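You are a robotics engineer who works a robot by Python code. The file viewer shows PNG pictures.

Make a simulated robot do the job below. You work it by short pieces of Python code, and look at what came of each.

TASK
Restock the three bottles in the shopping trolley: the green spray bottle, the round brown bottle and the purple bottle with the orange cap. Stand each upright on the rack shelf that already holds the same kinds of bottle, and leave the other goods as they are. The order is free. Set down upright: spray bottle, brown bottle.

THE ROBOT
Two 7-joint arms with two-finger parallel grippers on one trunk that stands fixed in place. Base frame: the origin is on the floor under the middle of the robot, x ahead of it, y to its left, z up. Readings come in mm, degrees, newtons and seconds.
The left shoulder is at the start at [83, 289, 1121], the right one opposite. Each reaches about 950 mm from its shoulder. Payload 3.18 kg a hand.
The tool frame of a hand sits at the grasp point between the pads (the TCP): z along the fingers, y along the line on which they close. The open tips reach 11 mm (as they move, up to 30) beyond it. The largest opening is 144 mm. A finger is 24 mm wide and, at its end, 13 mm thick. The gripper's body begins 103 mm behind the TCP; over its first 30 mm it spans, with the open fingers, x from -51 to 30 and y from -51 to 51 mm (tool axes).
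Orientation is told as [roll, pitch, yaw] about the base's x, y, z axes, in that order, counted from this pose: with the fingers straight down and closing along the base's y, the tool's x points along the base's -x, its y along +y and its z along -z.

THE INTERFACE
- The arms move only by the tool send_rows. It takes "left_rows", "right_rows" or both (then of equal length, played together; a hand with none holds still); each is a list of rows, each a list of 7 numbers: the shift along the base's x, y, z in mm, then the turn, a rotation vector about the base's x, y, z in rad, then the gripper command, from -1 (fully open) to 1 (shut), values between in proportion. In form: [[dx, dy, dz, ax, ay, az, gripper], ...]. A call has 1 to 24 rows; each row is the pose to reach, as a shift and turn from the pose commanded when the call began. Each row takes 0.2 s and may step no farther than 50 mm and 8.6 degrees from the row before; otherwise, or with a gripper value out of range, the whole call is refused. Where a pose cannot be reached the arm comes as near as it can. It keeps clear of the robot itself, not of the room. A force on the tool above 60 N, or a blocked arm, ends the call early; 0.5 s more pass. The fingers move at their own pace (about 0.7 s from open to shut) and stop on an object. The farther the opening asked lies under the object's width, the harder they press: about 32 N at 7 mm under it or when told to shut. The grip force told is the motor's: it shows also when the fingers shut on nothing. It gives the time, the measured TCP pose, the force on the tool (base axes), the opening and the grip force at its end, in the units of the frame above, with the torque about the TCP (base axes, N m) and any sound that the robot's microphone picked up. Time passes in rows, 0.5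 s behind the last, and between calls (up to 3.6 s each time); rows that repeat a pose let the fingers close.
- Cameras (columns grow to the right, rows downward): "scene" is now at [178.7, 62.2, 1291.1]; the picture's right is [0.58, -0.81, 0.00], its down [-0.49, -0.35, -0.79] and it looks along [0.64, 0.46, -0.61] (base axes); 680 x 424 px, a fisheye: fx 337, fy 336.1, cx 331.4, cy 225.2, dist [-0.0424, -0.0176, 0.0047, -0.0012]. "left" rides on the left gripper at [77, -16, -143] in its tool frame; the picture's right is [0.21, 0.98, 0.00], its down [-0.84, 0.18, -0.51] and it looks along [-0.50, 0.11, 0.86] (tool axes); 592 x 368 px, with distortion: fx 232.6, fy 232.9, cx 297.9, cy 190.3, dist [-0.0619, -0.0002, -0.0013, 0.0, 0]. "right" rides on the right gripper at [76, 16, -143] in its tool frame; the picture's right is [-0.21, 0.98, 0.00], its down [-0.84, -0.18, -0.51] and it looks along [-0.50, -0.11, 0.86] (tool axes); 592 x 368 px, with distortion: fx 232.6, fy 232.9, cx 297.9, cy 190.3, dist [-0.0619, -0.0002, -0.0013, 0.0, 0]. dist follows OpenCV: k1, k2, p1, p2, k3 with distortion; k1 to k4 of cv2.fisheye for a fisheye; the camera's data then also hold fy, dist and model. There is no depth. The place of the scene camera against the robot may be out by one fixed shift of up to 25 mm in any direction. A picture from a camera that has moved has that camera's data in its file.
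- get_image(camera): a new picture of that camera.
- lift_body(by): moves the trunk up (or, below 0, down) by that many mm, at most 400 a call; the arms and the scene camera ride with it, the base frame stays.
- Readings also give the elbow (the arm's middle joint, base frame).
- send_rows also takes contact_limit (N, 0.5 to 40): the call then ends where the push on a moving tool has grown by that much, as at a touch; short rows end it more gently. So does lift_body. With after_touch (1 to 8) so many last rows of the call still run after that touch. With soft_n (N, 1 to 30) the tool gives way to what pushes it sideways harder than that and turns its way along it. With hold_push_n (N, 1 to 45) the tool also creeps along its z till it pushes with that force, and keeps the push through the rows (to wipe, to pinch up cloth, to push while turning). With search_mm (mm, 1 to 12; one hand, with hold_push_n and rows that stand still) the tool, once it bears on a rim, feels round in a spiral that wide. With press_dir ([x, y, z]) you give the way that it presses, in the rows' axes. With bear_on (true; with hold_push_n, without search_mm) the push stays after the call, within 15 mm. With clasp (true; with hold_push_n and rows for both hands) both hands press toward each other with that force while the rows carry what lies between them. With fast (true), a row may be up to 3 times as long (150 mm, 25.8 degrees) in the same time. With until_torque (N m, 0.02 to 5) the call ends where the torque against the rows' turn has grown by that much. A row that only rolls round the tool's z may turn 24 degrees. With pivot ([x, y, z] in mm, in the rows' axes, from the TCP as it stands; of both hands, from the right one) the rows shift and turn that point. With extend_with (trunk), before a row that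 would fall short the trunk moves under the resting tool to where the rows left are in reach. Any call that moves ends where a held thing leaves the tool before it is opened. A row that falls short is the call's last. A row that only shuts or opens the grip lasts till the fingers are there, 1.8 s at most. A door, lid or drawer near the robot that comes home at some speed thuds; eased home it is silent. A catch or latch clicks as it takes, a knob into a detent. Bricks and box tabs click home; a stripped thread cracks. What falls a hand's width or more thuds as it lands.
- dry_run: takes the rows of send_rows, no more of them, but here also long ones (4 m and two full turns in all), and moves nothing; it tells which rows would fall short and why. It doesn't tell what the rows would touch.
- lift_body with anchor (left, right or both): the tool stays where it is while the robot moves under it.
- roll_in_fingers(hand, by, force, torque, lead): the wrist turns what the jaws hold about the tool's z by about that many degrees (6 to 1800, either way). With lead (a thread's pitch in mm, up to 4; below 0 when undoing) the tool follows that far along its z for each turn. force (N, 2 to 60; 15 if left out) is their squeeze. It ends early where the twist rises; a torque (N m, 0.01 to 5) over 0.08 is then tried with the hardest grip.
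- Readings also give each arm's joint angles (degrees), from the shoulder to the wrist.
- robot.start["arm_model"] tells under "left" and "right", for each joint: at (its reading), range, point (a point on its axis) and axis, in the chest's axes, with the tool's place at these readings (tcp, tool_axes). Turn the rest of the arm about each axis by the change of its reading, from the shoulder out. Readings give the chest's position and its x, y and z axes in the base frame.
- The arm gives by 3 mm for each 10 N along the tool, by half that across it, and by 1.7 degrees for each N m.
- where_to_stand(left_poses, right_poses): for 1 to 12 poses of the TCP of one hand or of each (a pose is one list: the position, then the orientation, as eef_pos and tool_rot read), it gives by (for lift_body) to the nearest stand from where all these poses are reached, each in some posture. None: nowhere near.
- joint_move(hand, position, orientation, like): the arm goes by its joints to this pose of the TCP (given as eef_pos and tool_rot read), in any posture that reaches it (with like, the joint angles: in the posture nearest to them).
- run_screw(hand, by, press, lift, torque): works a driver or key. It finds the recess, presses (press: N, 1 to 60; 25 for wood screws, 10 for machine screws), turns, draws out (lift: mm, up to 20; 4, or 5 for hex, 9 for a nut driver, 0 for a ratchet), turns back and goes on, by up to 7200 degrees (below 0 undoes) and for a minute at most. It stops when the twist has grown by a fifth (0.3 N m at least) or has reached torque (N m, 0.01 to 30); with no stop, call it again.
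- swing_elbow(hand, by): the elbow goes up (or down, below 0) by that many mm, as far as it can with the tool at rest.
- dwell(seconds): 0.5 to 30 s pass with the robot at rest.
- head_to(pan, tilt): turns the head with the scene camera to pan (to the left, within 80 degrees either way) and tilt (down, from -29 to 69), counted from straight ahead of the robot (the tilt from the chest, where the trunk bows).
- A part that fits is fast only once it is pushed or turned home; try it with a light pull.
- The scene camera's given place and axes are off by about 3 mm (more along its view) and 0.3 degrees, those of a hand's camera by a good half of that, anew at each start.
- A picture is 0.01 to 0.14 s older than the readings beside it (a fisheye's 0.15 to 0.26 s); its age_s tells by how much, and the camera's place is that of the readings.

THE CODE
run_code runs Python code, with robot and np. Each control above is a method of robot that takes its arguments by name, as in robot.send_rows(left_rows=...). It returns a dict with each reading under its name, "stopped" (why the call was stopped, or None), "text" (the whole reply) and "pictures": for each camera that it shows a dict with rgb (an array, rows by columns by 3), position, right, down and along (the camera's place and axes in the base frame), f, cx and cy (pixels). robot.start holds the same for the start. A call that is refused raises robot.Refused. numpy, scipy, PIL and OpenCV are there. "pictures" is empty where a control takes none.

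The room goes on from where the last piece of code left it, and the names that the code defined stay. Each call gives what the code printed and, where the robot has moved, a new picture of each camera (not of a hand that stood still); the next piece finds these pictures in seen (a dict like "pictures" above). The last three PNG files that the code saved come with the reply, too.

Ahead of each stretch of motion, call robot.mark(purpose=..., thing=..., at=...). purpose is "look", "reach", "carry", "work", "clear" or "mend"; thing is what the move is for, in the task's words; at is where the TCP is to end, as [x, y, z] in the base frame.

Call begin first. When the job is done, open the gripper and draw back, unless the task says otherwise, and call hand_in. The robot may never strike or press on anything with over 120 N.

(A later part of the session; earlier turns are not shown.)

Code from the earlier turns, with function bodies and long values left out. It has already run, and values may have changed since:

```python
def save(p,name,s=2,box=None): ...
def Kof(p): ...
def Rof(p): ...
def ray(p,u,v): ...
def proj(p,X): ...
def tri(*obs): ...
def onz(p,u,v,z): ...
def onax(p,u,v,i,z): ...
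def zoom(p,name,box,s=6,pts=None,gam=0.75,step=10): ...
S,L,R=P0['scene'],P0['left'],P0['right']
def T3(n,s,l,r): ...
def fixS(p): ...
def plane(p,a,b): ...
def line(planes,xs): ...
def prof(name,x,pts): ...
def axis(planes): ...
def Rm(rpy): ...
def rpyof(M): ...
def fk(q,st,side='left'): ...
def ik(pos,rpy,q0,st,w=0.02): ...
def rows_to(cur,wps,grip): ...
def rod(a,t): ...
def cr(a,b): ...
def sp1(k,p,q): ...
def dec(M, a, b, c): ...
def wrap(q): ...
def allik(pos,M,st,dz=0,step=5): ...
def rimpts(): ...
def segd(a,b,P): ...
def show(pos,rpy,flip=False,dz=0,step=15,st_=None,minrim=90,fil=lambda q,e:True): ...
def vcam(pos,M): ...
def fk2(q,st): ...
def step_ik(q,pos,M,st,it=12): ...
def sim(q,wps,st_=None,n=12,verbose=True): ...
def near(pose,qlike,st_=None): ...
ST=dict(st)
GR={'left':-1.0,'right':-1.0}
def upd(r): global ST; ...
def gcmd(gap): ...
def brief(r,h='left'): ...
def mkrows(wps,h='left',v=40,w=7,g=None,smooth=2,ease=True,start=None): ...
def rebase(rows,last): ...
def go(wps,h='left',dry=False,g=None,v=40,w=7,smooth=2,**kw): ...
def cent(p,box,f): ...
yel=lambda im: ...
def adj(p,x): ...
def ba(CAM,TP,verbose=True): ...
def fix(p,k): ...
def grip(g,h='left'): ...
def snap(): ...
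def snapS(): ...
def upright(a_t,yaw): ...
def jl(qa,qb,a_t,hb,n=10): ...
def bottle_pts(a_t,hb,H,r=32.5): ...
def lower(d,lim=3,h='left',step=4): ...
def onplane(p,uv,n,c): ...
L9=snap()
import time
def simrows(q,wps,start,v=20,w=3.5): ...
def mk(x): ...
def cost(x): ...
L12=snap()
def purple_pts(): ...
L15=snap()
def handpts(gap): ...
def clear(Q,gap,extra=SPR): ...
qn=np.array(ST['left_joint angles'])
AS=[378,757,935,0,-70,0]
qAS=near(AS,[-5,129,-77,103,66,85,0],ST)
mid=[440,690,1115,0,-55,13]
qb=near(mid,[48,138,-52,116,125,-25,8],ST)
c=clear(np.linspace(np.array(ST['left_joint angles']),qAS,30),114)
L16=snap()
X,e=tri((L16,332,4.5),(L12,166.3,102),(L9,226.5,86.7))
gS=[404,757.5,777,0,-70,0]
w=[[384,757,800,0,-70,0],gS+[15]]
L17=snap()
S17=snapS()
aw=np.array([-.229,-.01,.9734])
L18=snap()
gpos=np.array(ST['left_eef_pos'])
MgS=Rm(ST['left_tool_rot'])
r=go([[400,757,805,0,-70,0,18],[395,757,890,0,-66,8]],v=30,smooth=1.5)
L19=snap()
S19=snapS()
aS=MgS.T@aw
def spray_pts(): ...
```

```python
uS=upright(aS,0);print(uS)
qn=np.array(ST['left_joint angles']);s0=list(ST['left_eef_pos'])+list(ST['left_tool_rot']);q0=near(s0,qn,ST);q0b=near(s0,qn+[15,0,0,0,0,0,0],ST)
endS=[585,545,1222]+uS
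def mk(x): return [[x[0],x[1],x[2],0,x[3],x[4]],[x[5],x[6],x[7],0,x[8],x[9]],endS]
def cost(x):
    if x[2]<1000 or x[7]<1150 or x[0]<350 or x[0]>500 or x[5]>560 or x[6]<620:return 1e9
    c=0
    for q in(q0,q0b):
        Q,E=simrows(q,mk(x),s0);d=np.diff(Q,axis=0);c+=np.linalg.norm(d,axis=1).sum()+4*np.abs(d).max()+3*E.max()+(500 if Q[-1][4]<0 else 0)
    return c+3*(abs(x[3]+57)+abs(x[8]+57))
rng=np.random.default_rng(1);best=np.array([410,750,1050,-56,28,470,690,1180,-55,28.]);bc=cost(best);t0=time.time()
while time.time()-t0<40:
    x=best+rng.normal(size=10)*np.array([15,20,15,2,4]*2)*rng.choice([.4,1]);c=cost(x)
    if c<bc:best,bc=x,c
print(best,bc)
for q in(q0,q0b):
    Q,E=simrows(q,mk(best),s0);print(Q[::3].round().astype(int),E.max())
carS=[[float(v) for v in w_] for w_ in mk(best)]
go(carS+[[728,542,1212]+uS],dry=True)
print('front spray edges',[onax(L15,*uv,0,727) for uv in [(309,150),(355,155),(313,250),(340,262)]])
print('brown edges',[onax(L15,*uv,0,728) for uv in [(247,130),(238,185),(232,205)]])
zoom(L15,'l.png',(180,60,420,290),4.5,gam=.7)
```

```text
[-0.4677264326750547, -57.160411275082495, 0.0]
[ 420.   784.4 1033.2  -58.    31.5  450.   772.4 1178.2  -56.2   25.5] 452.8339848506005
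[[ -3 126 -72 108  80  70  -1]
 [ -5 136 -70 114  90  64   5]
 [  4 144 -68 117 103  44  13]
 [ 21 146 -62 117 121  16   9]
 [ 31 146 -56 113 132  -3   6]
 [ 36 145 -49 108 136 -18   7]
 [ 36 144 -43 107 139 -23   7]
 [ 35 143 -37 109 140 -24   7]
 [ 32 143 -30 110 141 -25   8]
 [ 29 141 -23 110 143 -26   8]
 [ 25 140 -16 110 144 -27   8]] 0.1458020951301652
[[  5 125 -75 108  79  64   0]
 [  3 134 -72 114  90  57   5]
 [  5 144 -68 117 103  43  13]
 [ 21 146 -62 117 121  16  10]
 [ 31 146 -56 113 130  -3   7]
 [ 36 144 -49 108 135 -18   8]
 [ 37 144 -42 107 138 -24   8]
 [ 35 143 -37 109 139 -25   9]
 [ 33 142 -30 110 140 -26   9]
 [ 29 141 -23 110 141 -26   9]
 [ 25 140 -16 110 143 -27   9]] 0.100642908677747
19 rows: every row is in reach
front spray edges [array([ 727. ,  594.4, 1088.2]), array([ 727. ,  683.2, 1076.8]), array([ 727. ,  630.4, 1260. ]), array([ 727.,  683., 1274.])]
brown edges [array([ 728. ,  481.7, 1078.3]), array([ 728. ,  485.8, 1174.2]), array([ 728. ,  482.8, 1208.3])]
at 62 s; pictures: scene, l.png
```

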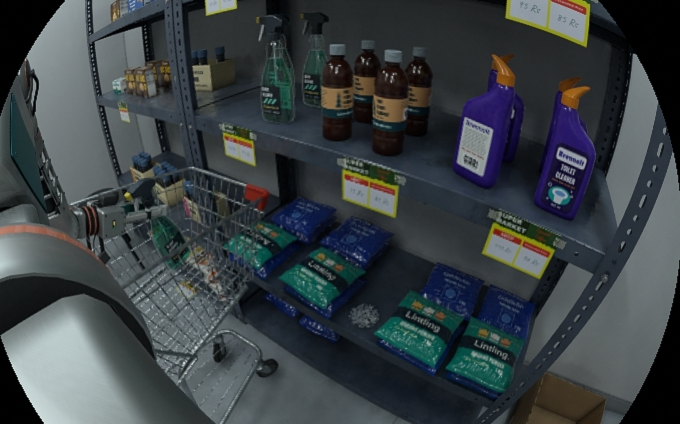

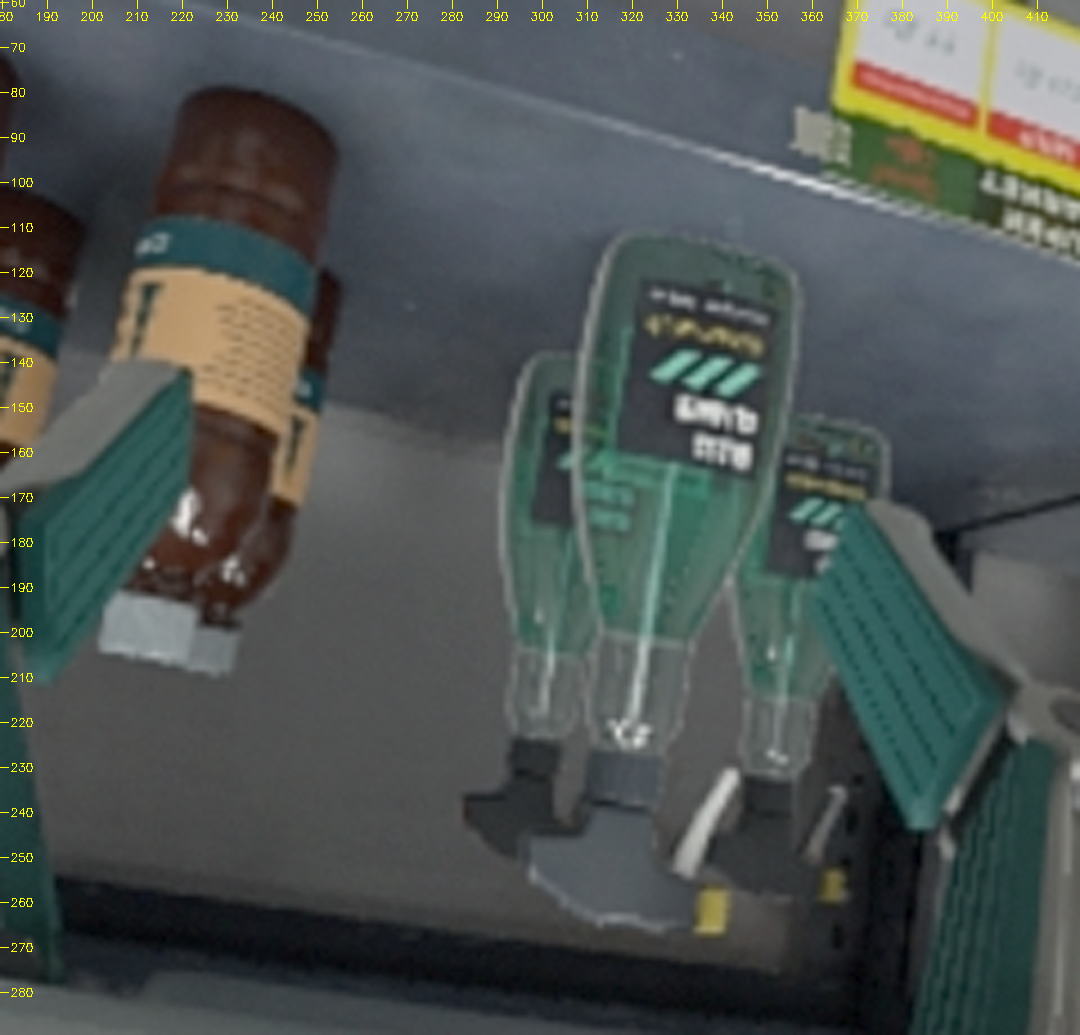

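```python
robot.mark(purpose='carry',thing='green spray bottle',at=[732,540,1203])
carS[-1]=[590,542,1224]+uS
r=go(carS,v=38)
L20=snap();S20=snapS()
def vert(): 
    p=np.array(ST['left_eef_pos']);return [p+[0,0,h] for h in range(-200,90,20)]
print(spray_pts()[[0,-3]])
zoom(S20,'s.png',(170,0,370,170),6,gam=.65,pts=spray_pts())
zoom(L20,'l.png',(100,0,500,368),3,gam=.7,step=20,pts=spray_pts())
```

```text
t 65.8 stop None pos [590.4, 541.3, 1225.3] rot [-0.4, -57.6, -0.3] F [-0.9, 0.7, -5.5] M [0.0, 0.03, 0.01] gap 33.6 gf 30.9 q [27.3, 129.1, -8.8, 109.1, 125.1, -38.0, 26.2] el [45.5, 573.3, 1346.5] chest [64.7, 0.1, 1123.9]
  > left joints allow a turn about the tool's z of: [220.0, -180.0]
[[ 591.3  542.3 1029. ]
 [ 589.3  542.1 1289. ]]
at 66 s; pictures: scene, left, s.png, l.png
```

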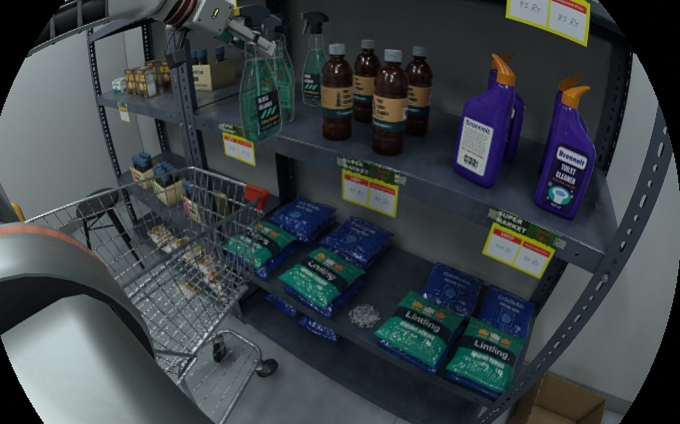

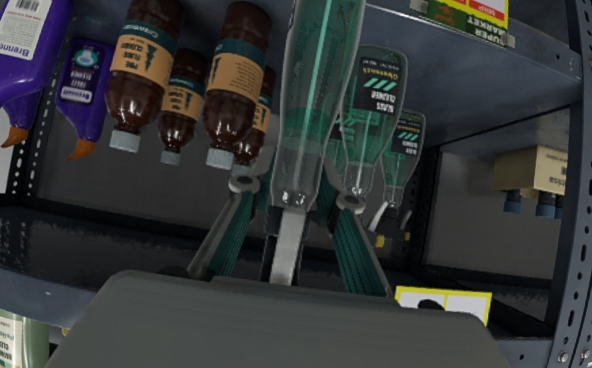

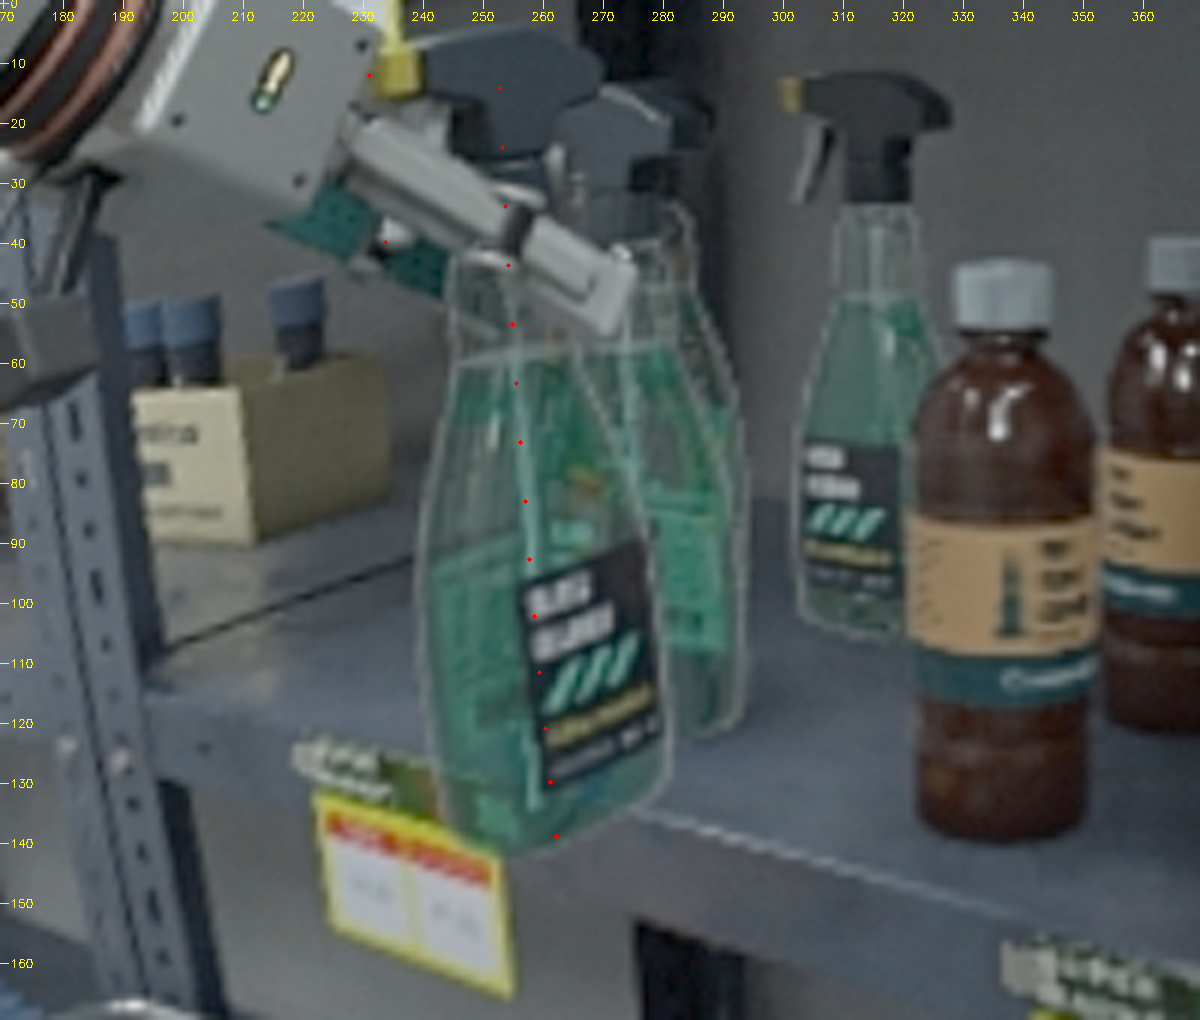

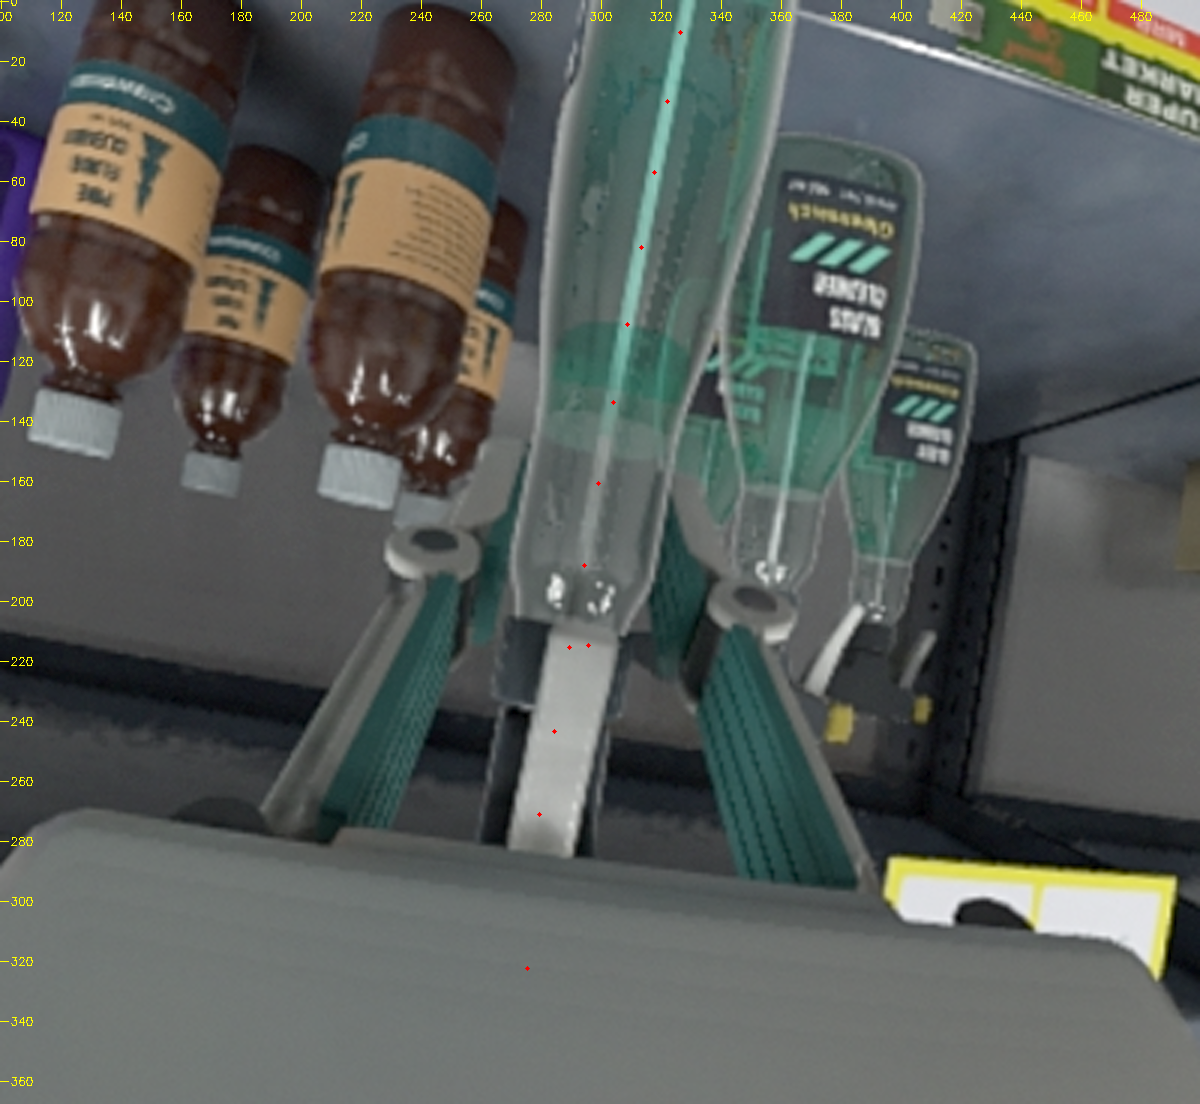

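```python
uS2=[uS[0],uS[1]-.3,0]
w=[[640,540,1220]+uS2,[732,540,1216]+uS2]
go(w+[[732,540,1196]+uS2],dry=True,v=28)
r=go(w,v=28,g=None)
assert r['stopped'] is None
r=lower(24,4,step=3)
L21=snap();S21=snapS()
zoom(S21,'s.png',(220,0,420,170),6,gam=.65,pts=spray_pts())
```

```text
7 rows: every row is in reach
t 67.8 stop None pos [729.3, 538.8, 1217.6] rot [-0.4, -57.3, 0.3] F [-0.6, 0.4, -5.4] M [0.0, 0.0, -0.01] gap 33.6 gf 30.9 q [-7.0, 132.0, 13.9, 86.2, 128.7, -34.8, 21.8] el [180.9, 552.8, 1353.3] chest [64.6, -0.1, 1123.9]
  > left joints allow a turn about the tool's z of: [210.0, -180.0]
t 69.9 stop stopped in row 8 (left hand): the force on the tool changed by as much as was asked; the commanded pose now lies on the row's line, as far along as the tool got pos [730.8, 539.0, 1201.6] rot [-0.3, -57.4, 0.3] F [-0.3, 0.6, -1.9] M [-0.01, -0.07, -0.02] gap 33.6 gf 31.8 q [-7.3, 132.1, 12.1, 87.8, 127.0, -31.7, 22.0] el [182.0, 555.1, 1351.2] chest [64.2, -0.3, 1124.1]
  > left joints allow a turn about the tool's z of: [210.0, -180.0]
  > stopped in row 8 (left hand): the force on the tool changed by as much as was asked; the commanded pose now lies on the row's line, as far along as the tool got
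at 70 s; pictures: scene, left, s.png
```

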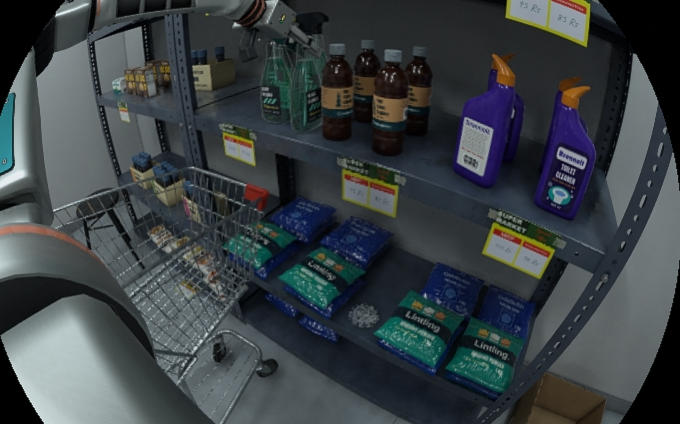

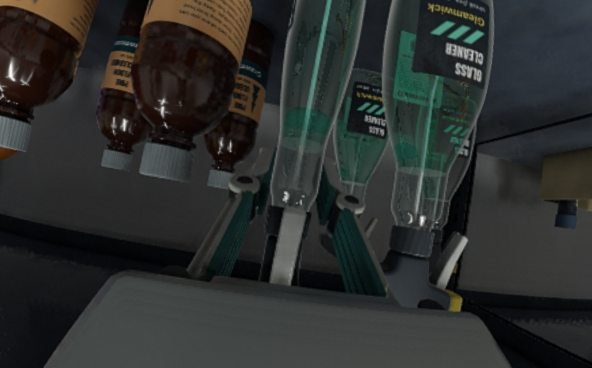

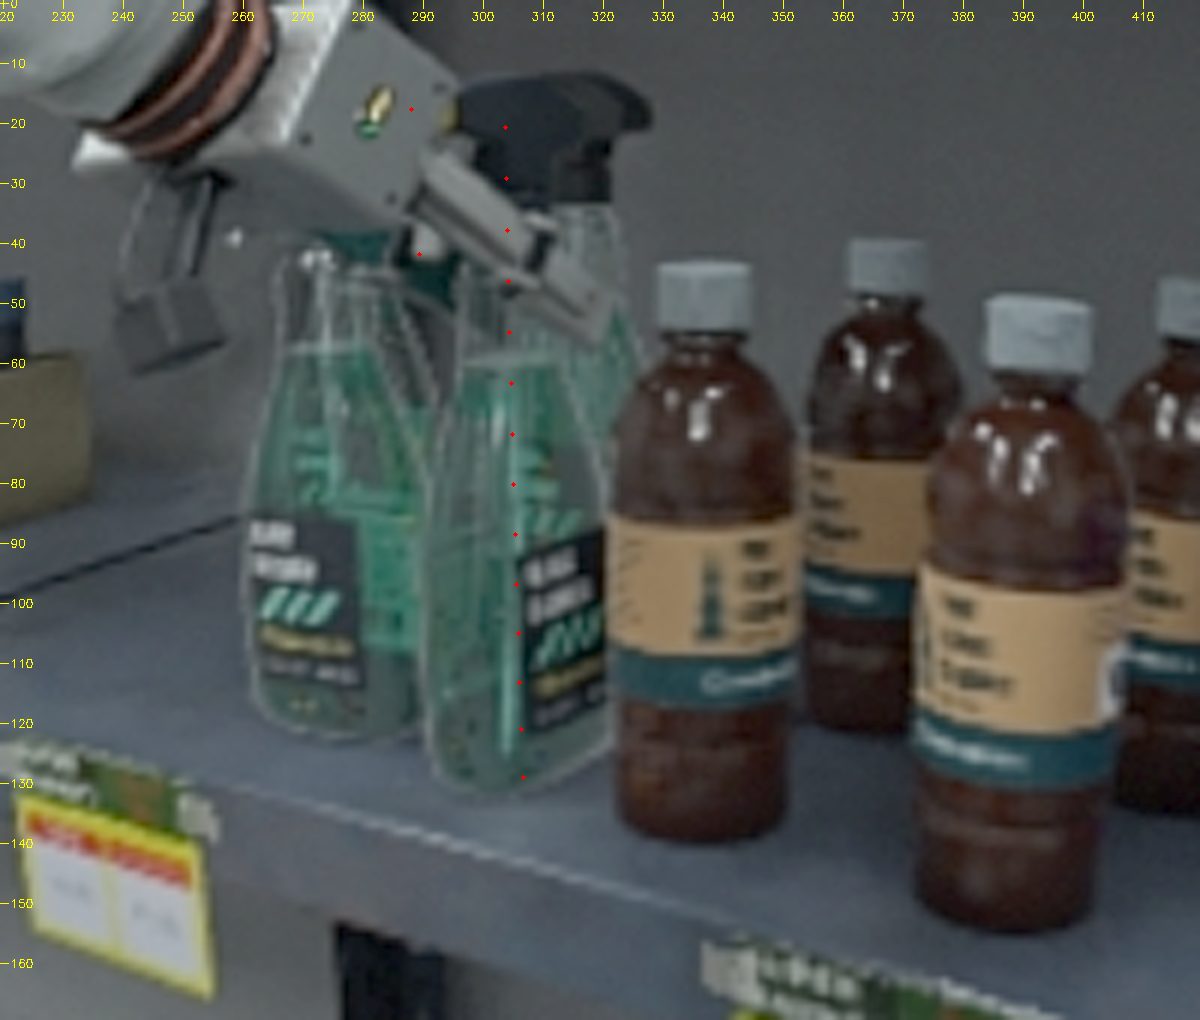

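```python
robot.mark(purpose='clear',thing='green spray bottle',at=[530,539,1225])
grip(gcmd(58))
rows=mkrows([[640,539,1212]+uS2+[22],[530,539,1225]+uS2],v=35)
for r_ in rows:
    if r_[0]<-150:r_[6]=-1.
r=upd(robot.send_rows(left_rows=rows));GR['left']=-1.;brief(r)
L22=snap();S22=snapS()
zoom(S22,'s.png',(220,0,620,230),4,gam=.7,step=20)
zoom(L22,'l.png',(0,0,592,368),2.5,gam=.7,step=20)
a=S['rgb'].astype(float);b=S22['rgb'].astype(float)
save(np.clip(abs(a-b*a.mean()/b.mean())*3,0,255).astype(np.uint8),'d.png',2)
```

```text
t 70.6 stop None pos [731.0, 539.1, 1201.3] rot [-0.3, -57.4, 0.3] F [0.3, -0.1, 0.7] M [-0.02, -0.01, 0.02] gap 58.0 gf 0.0 q [-7.3, 132.1, 12.1, 87.8, 126.9, -31.6, 22.1] el [182.0, 555.1, 1351.2] chest [64.3, -0.3, 1124.2]
  > left joints allow a turn about the tool's z of: [210.0, -180.0]
t 73.1 stop None pos [528.6, 539.0, 1223.9] rot [-0.7, -57.2, 0.1] F [0.6, 0.4, 0.6] M [-0.01, 0.0, 0.0] gap 144.2 gf 0.1 q [42.6, 129.9, -18.2, 116.8, 126.9, -42.1, 26.4] el [-14.9, 574.8, 1324.1] chest [64.8, -0.3, 1123.5]
  > left joints allow a turn about the tool's z of: [220.0, -180.0]
at 73 s; pictures: scene, left, s.png, l.png, d.png
```

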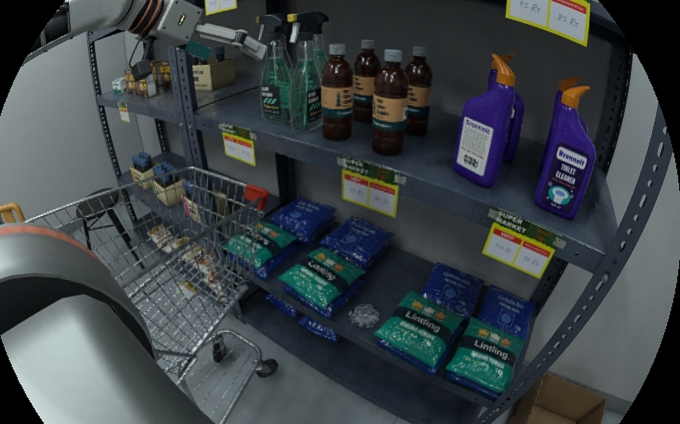

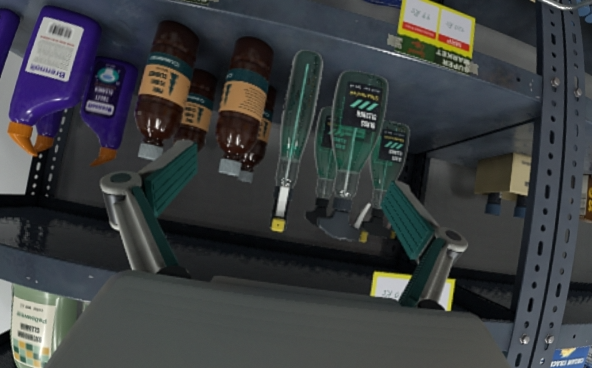

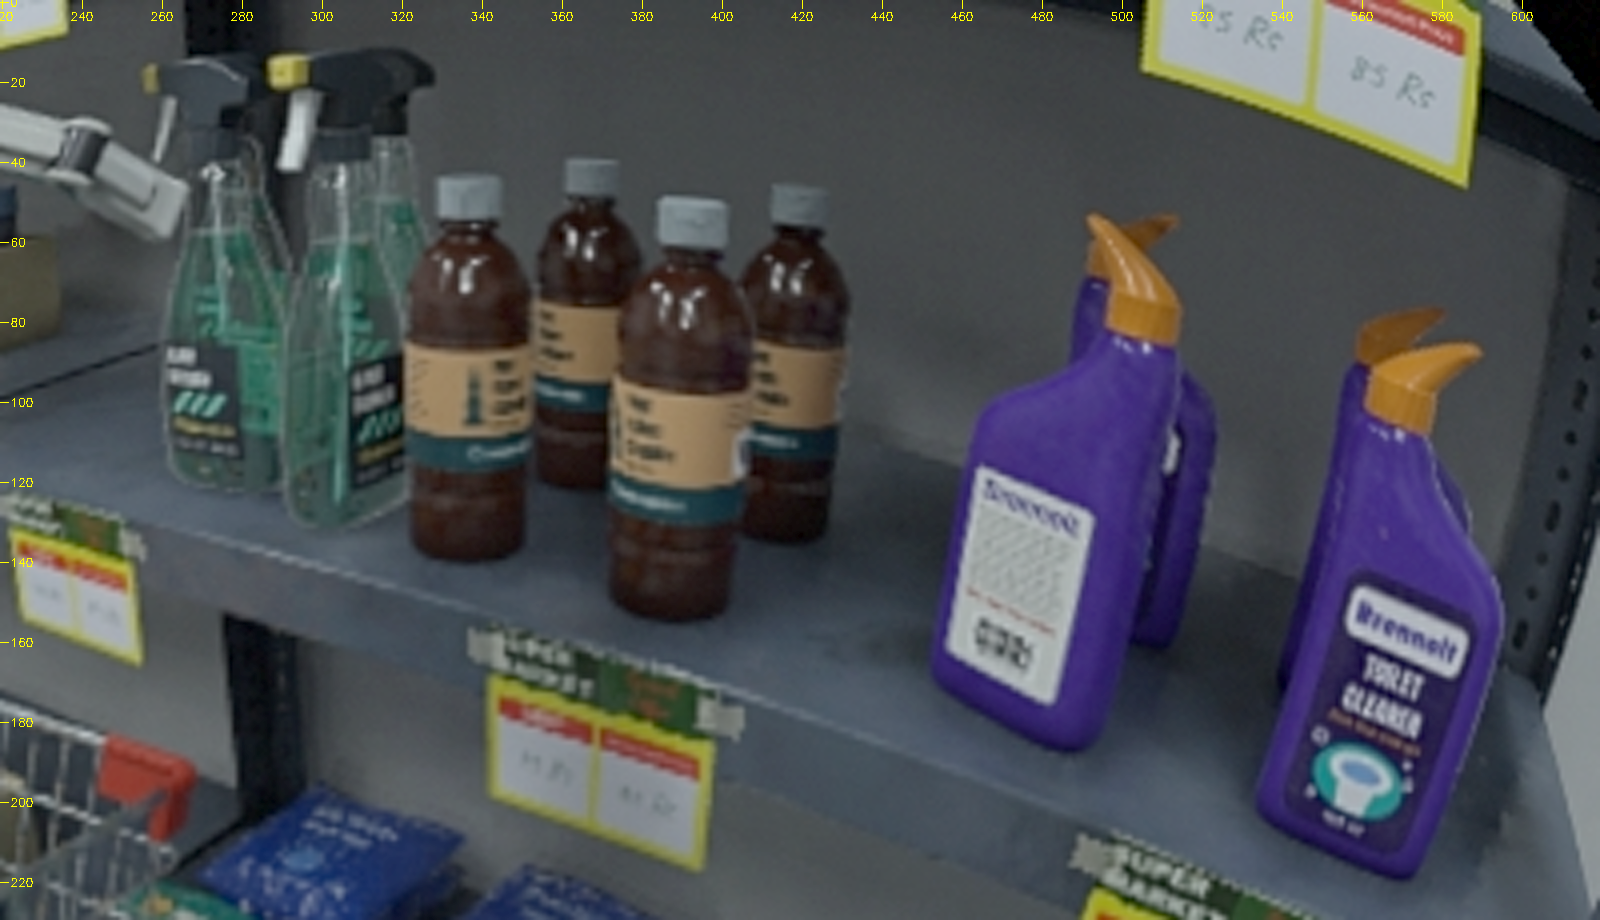

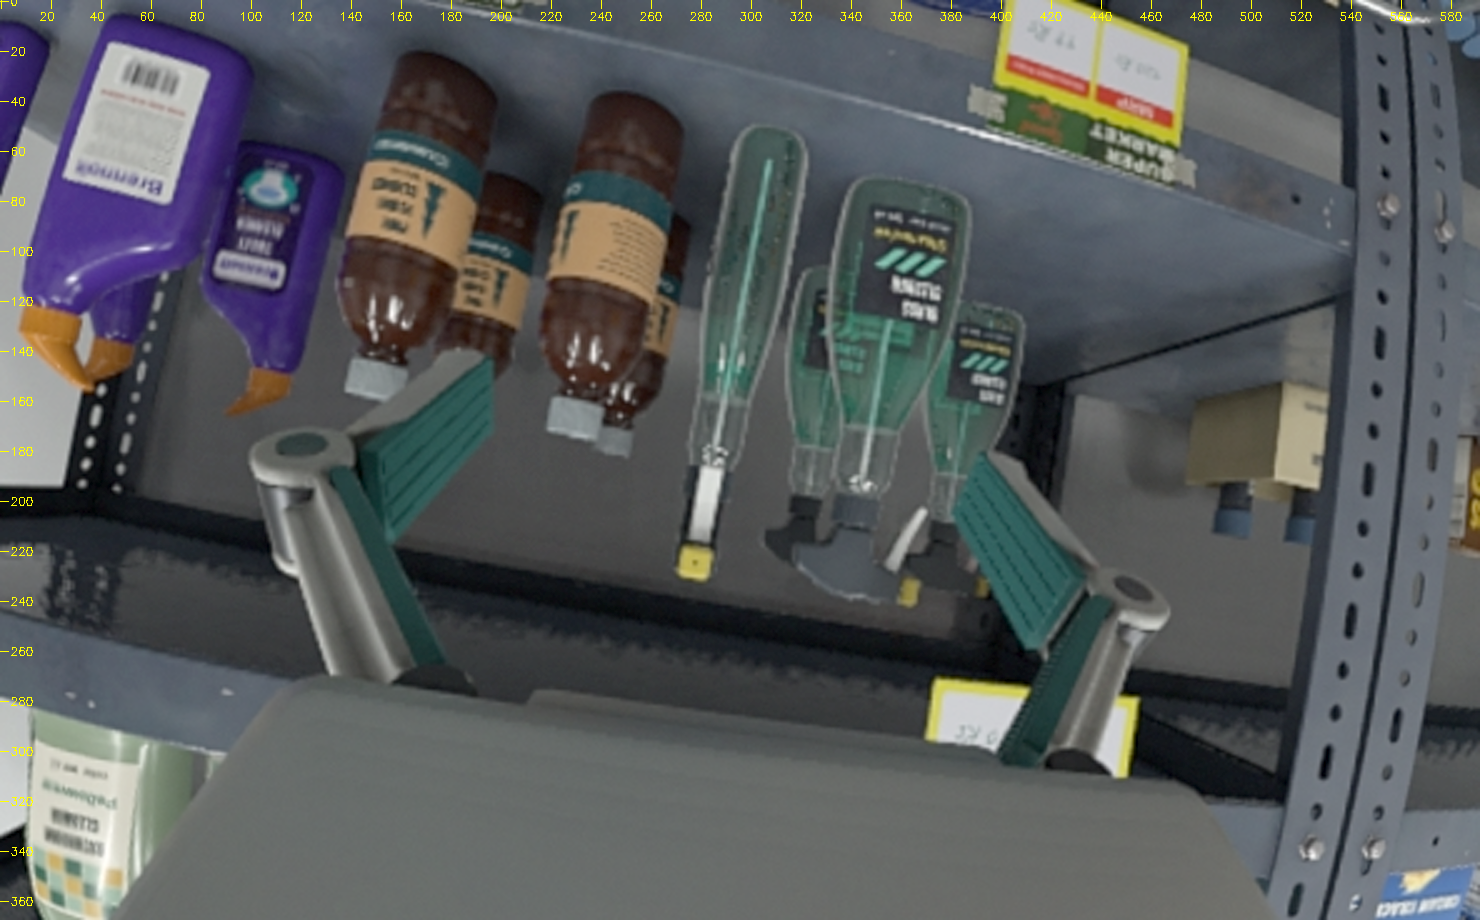

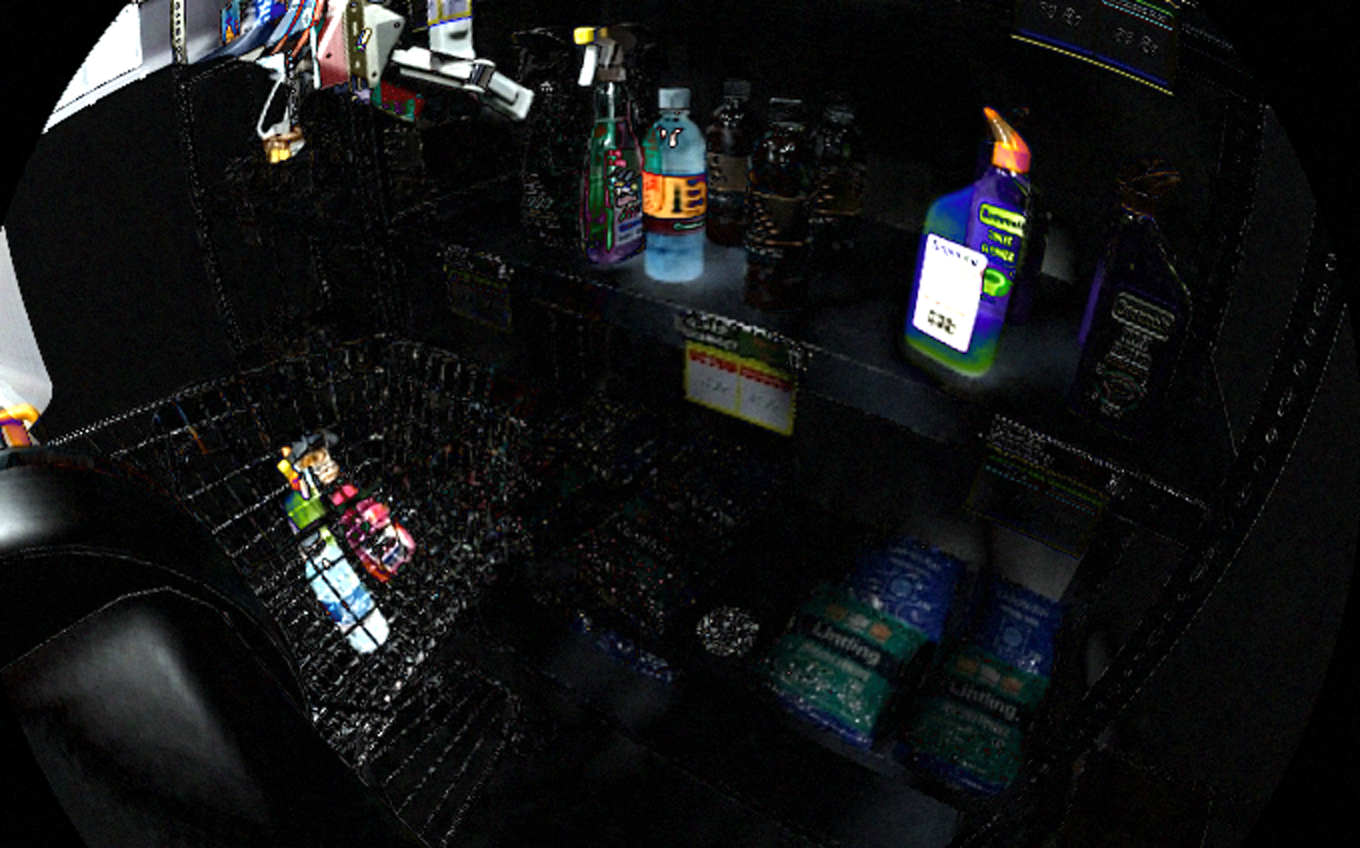

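Request:
hand_in()

```text
Handed in.
```

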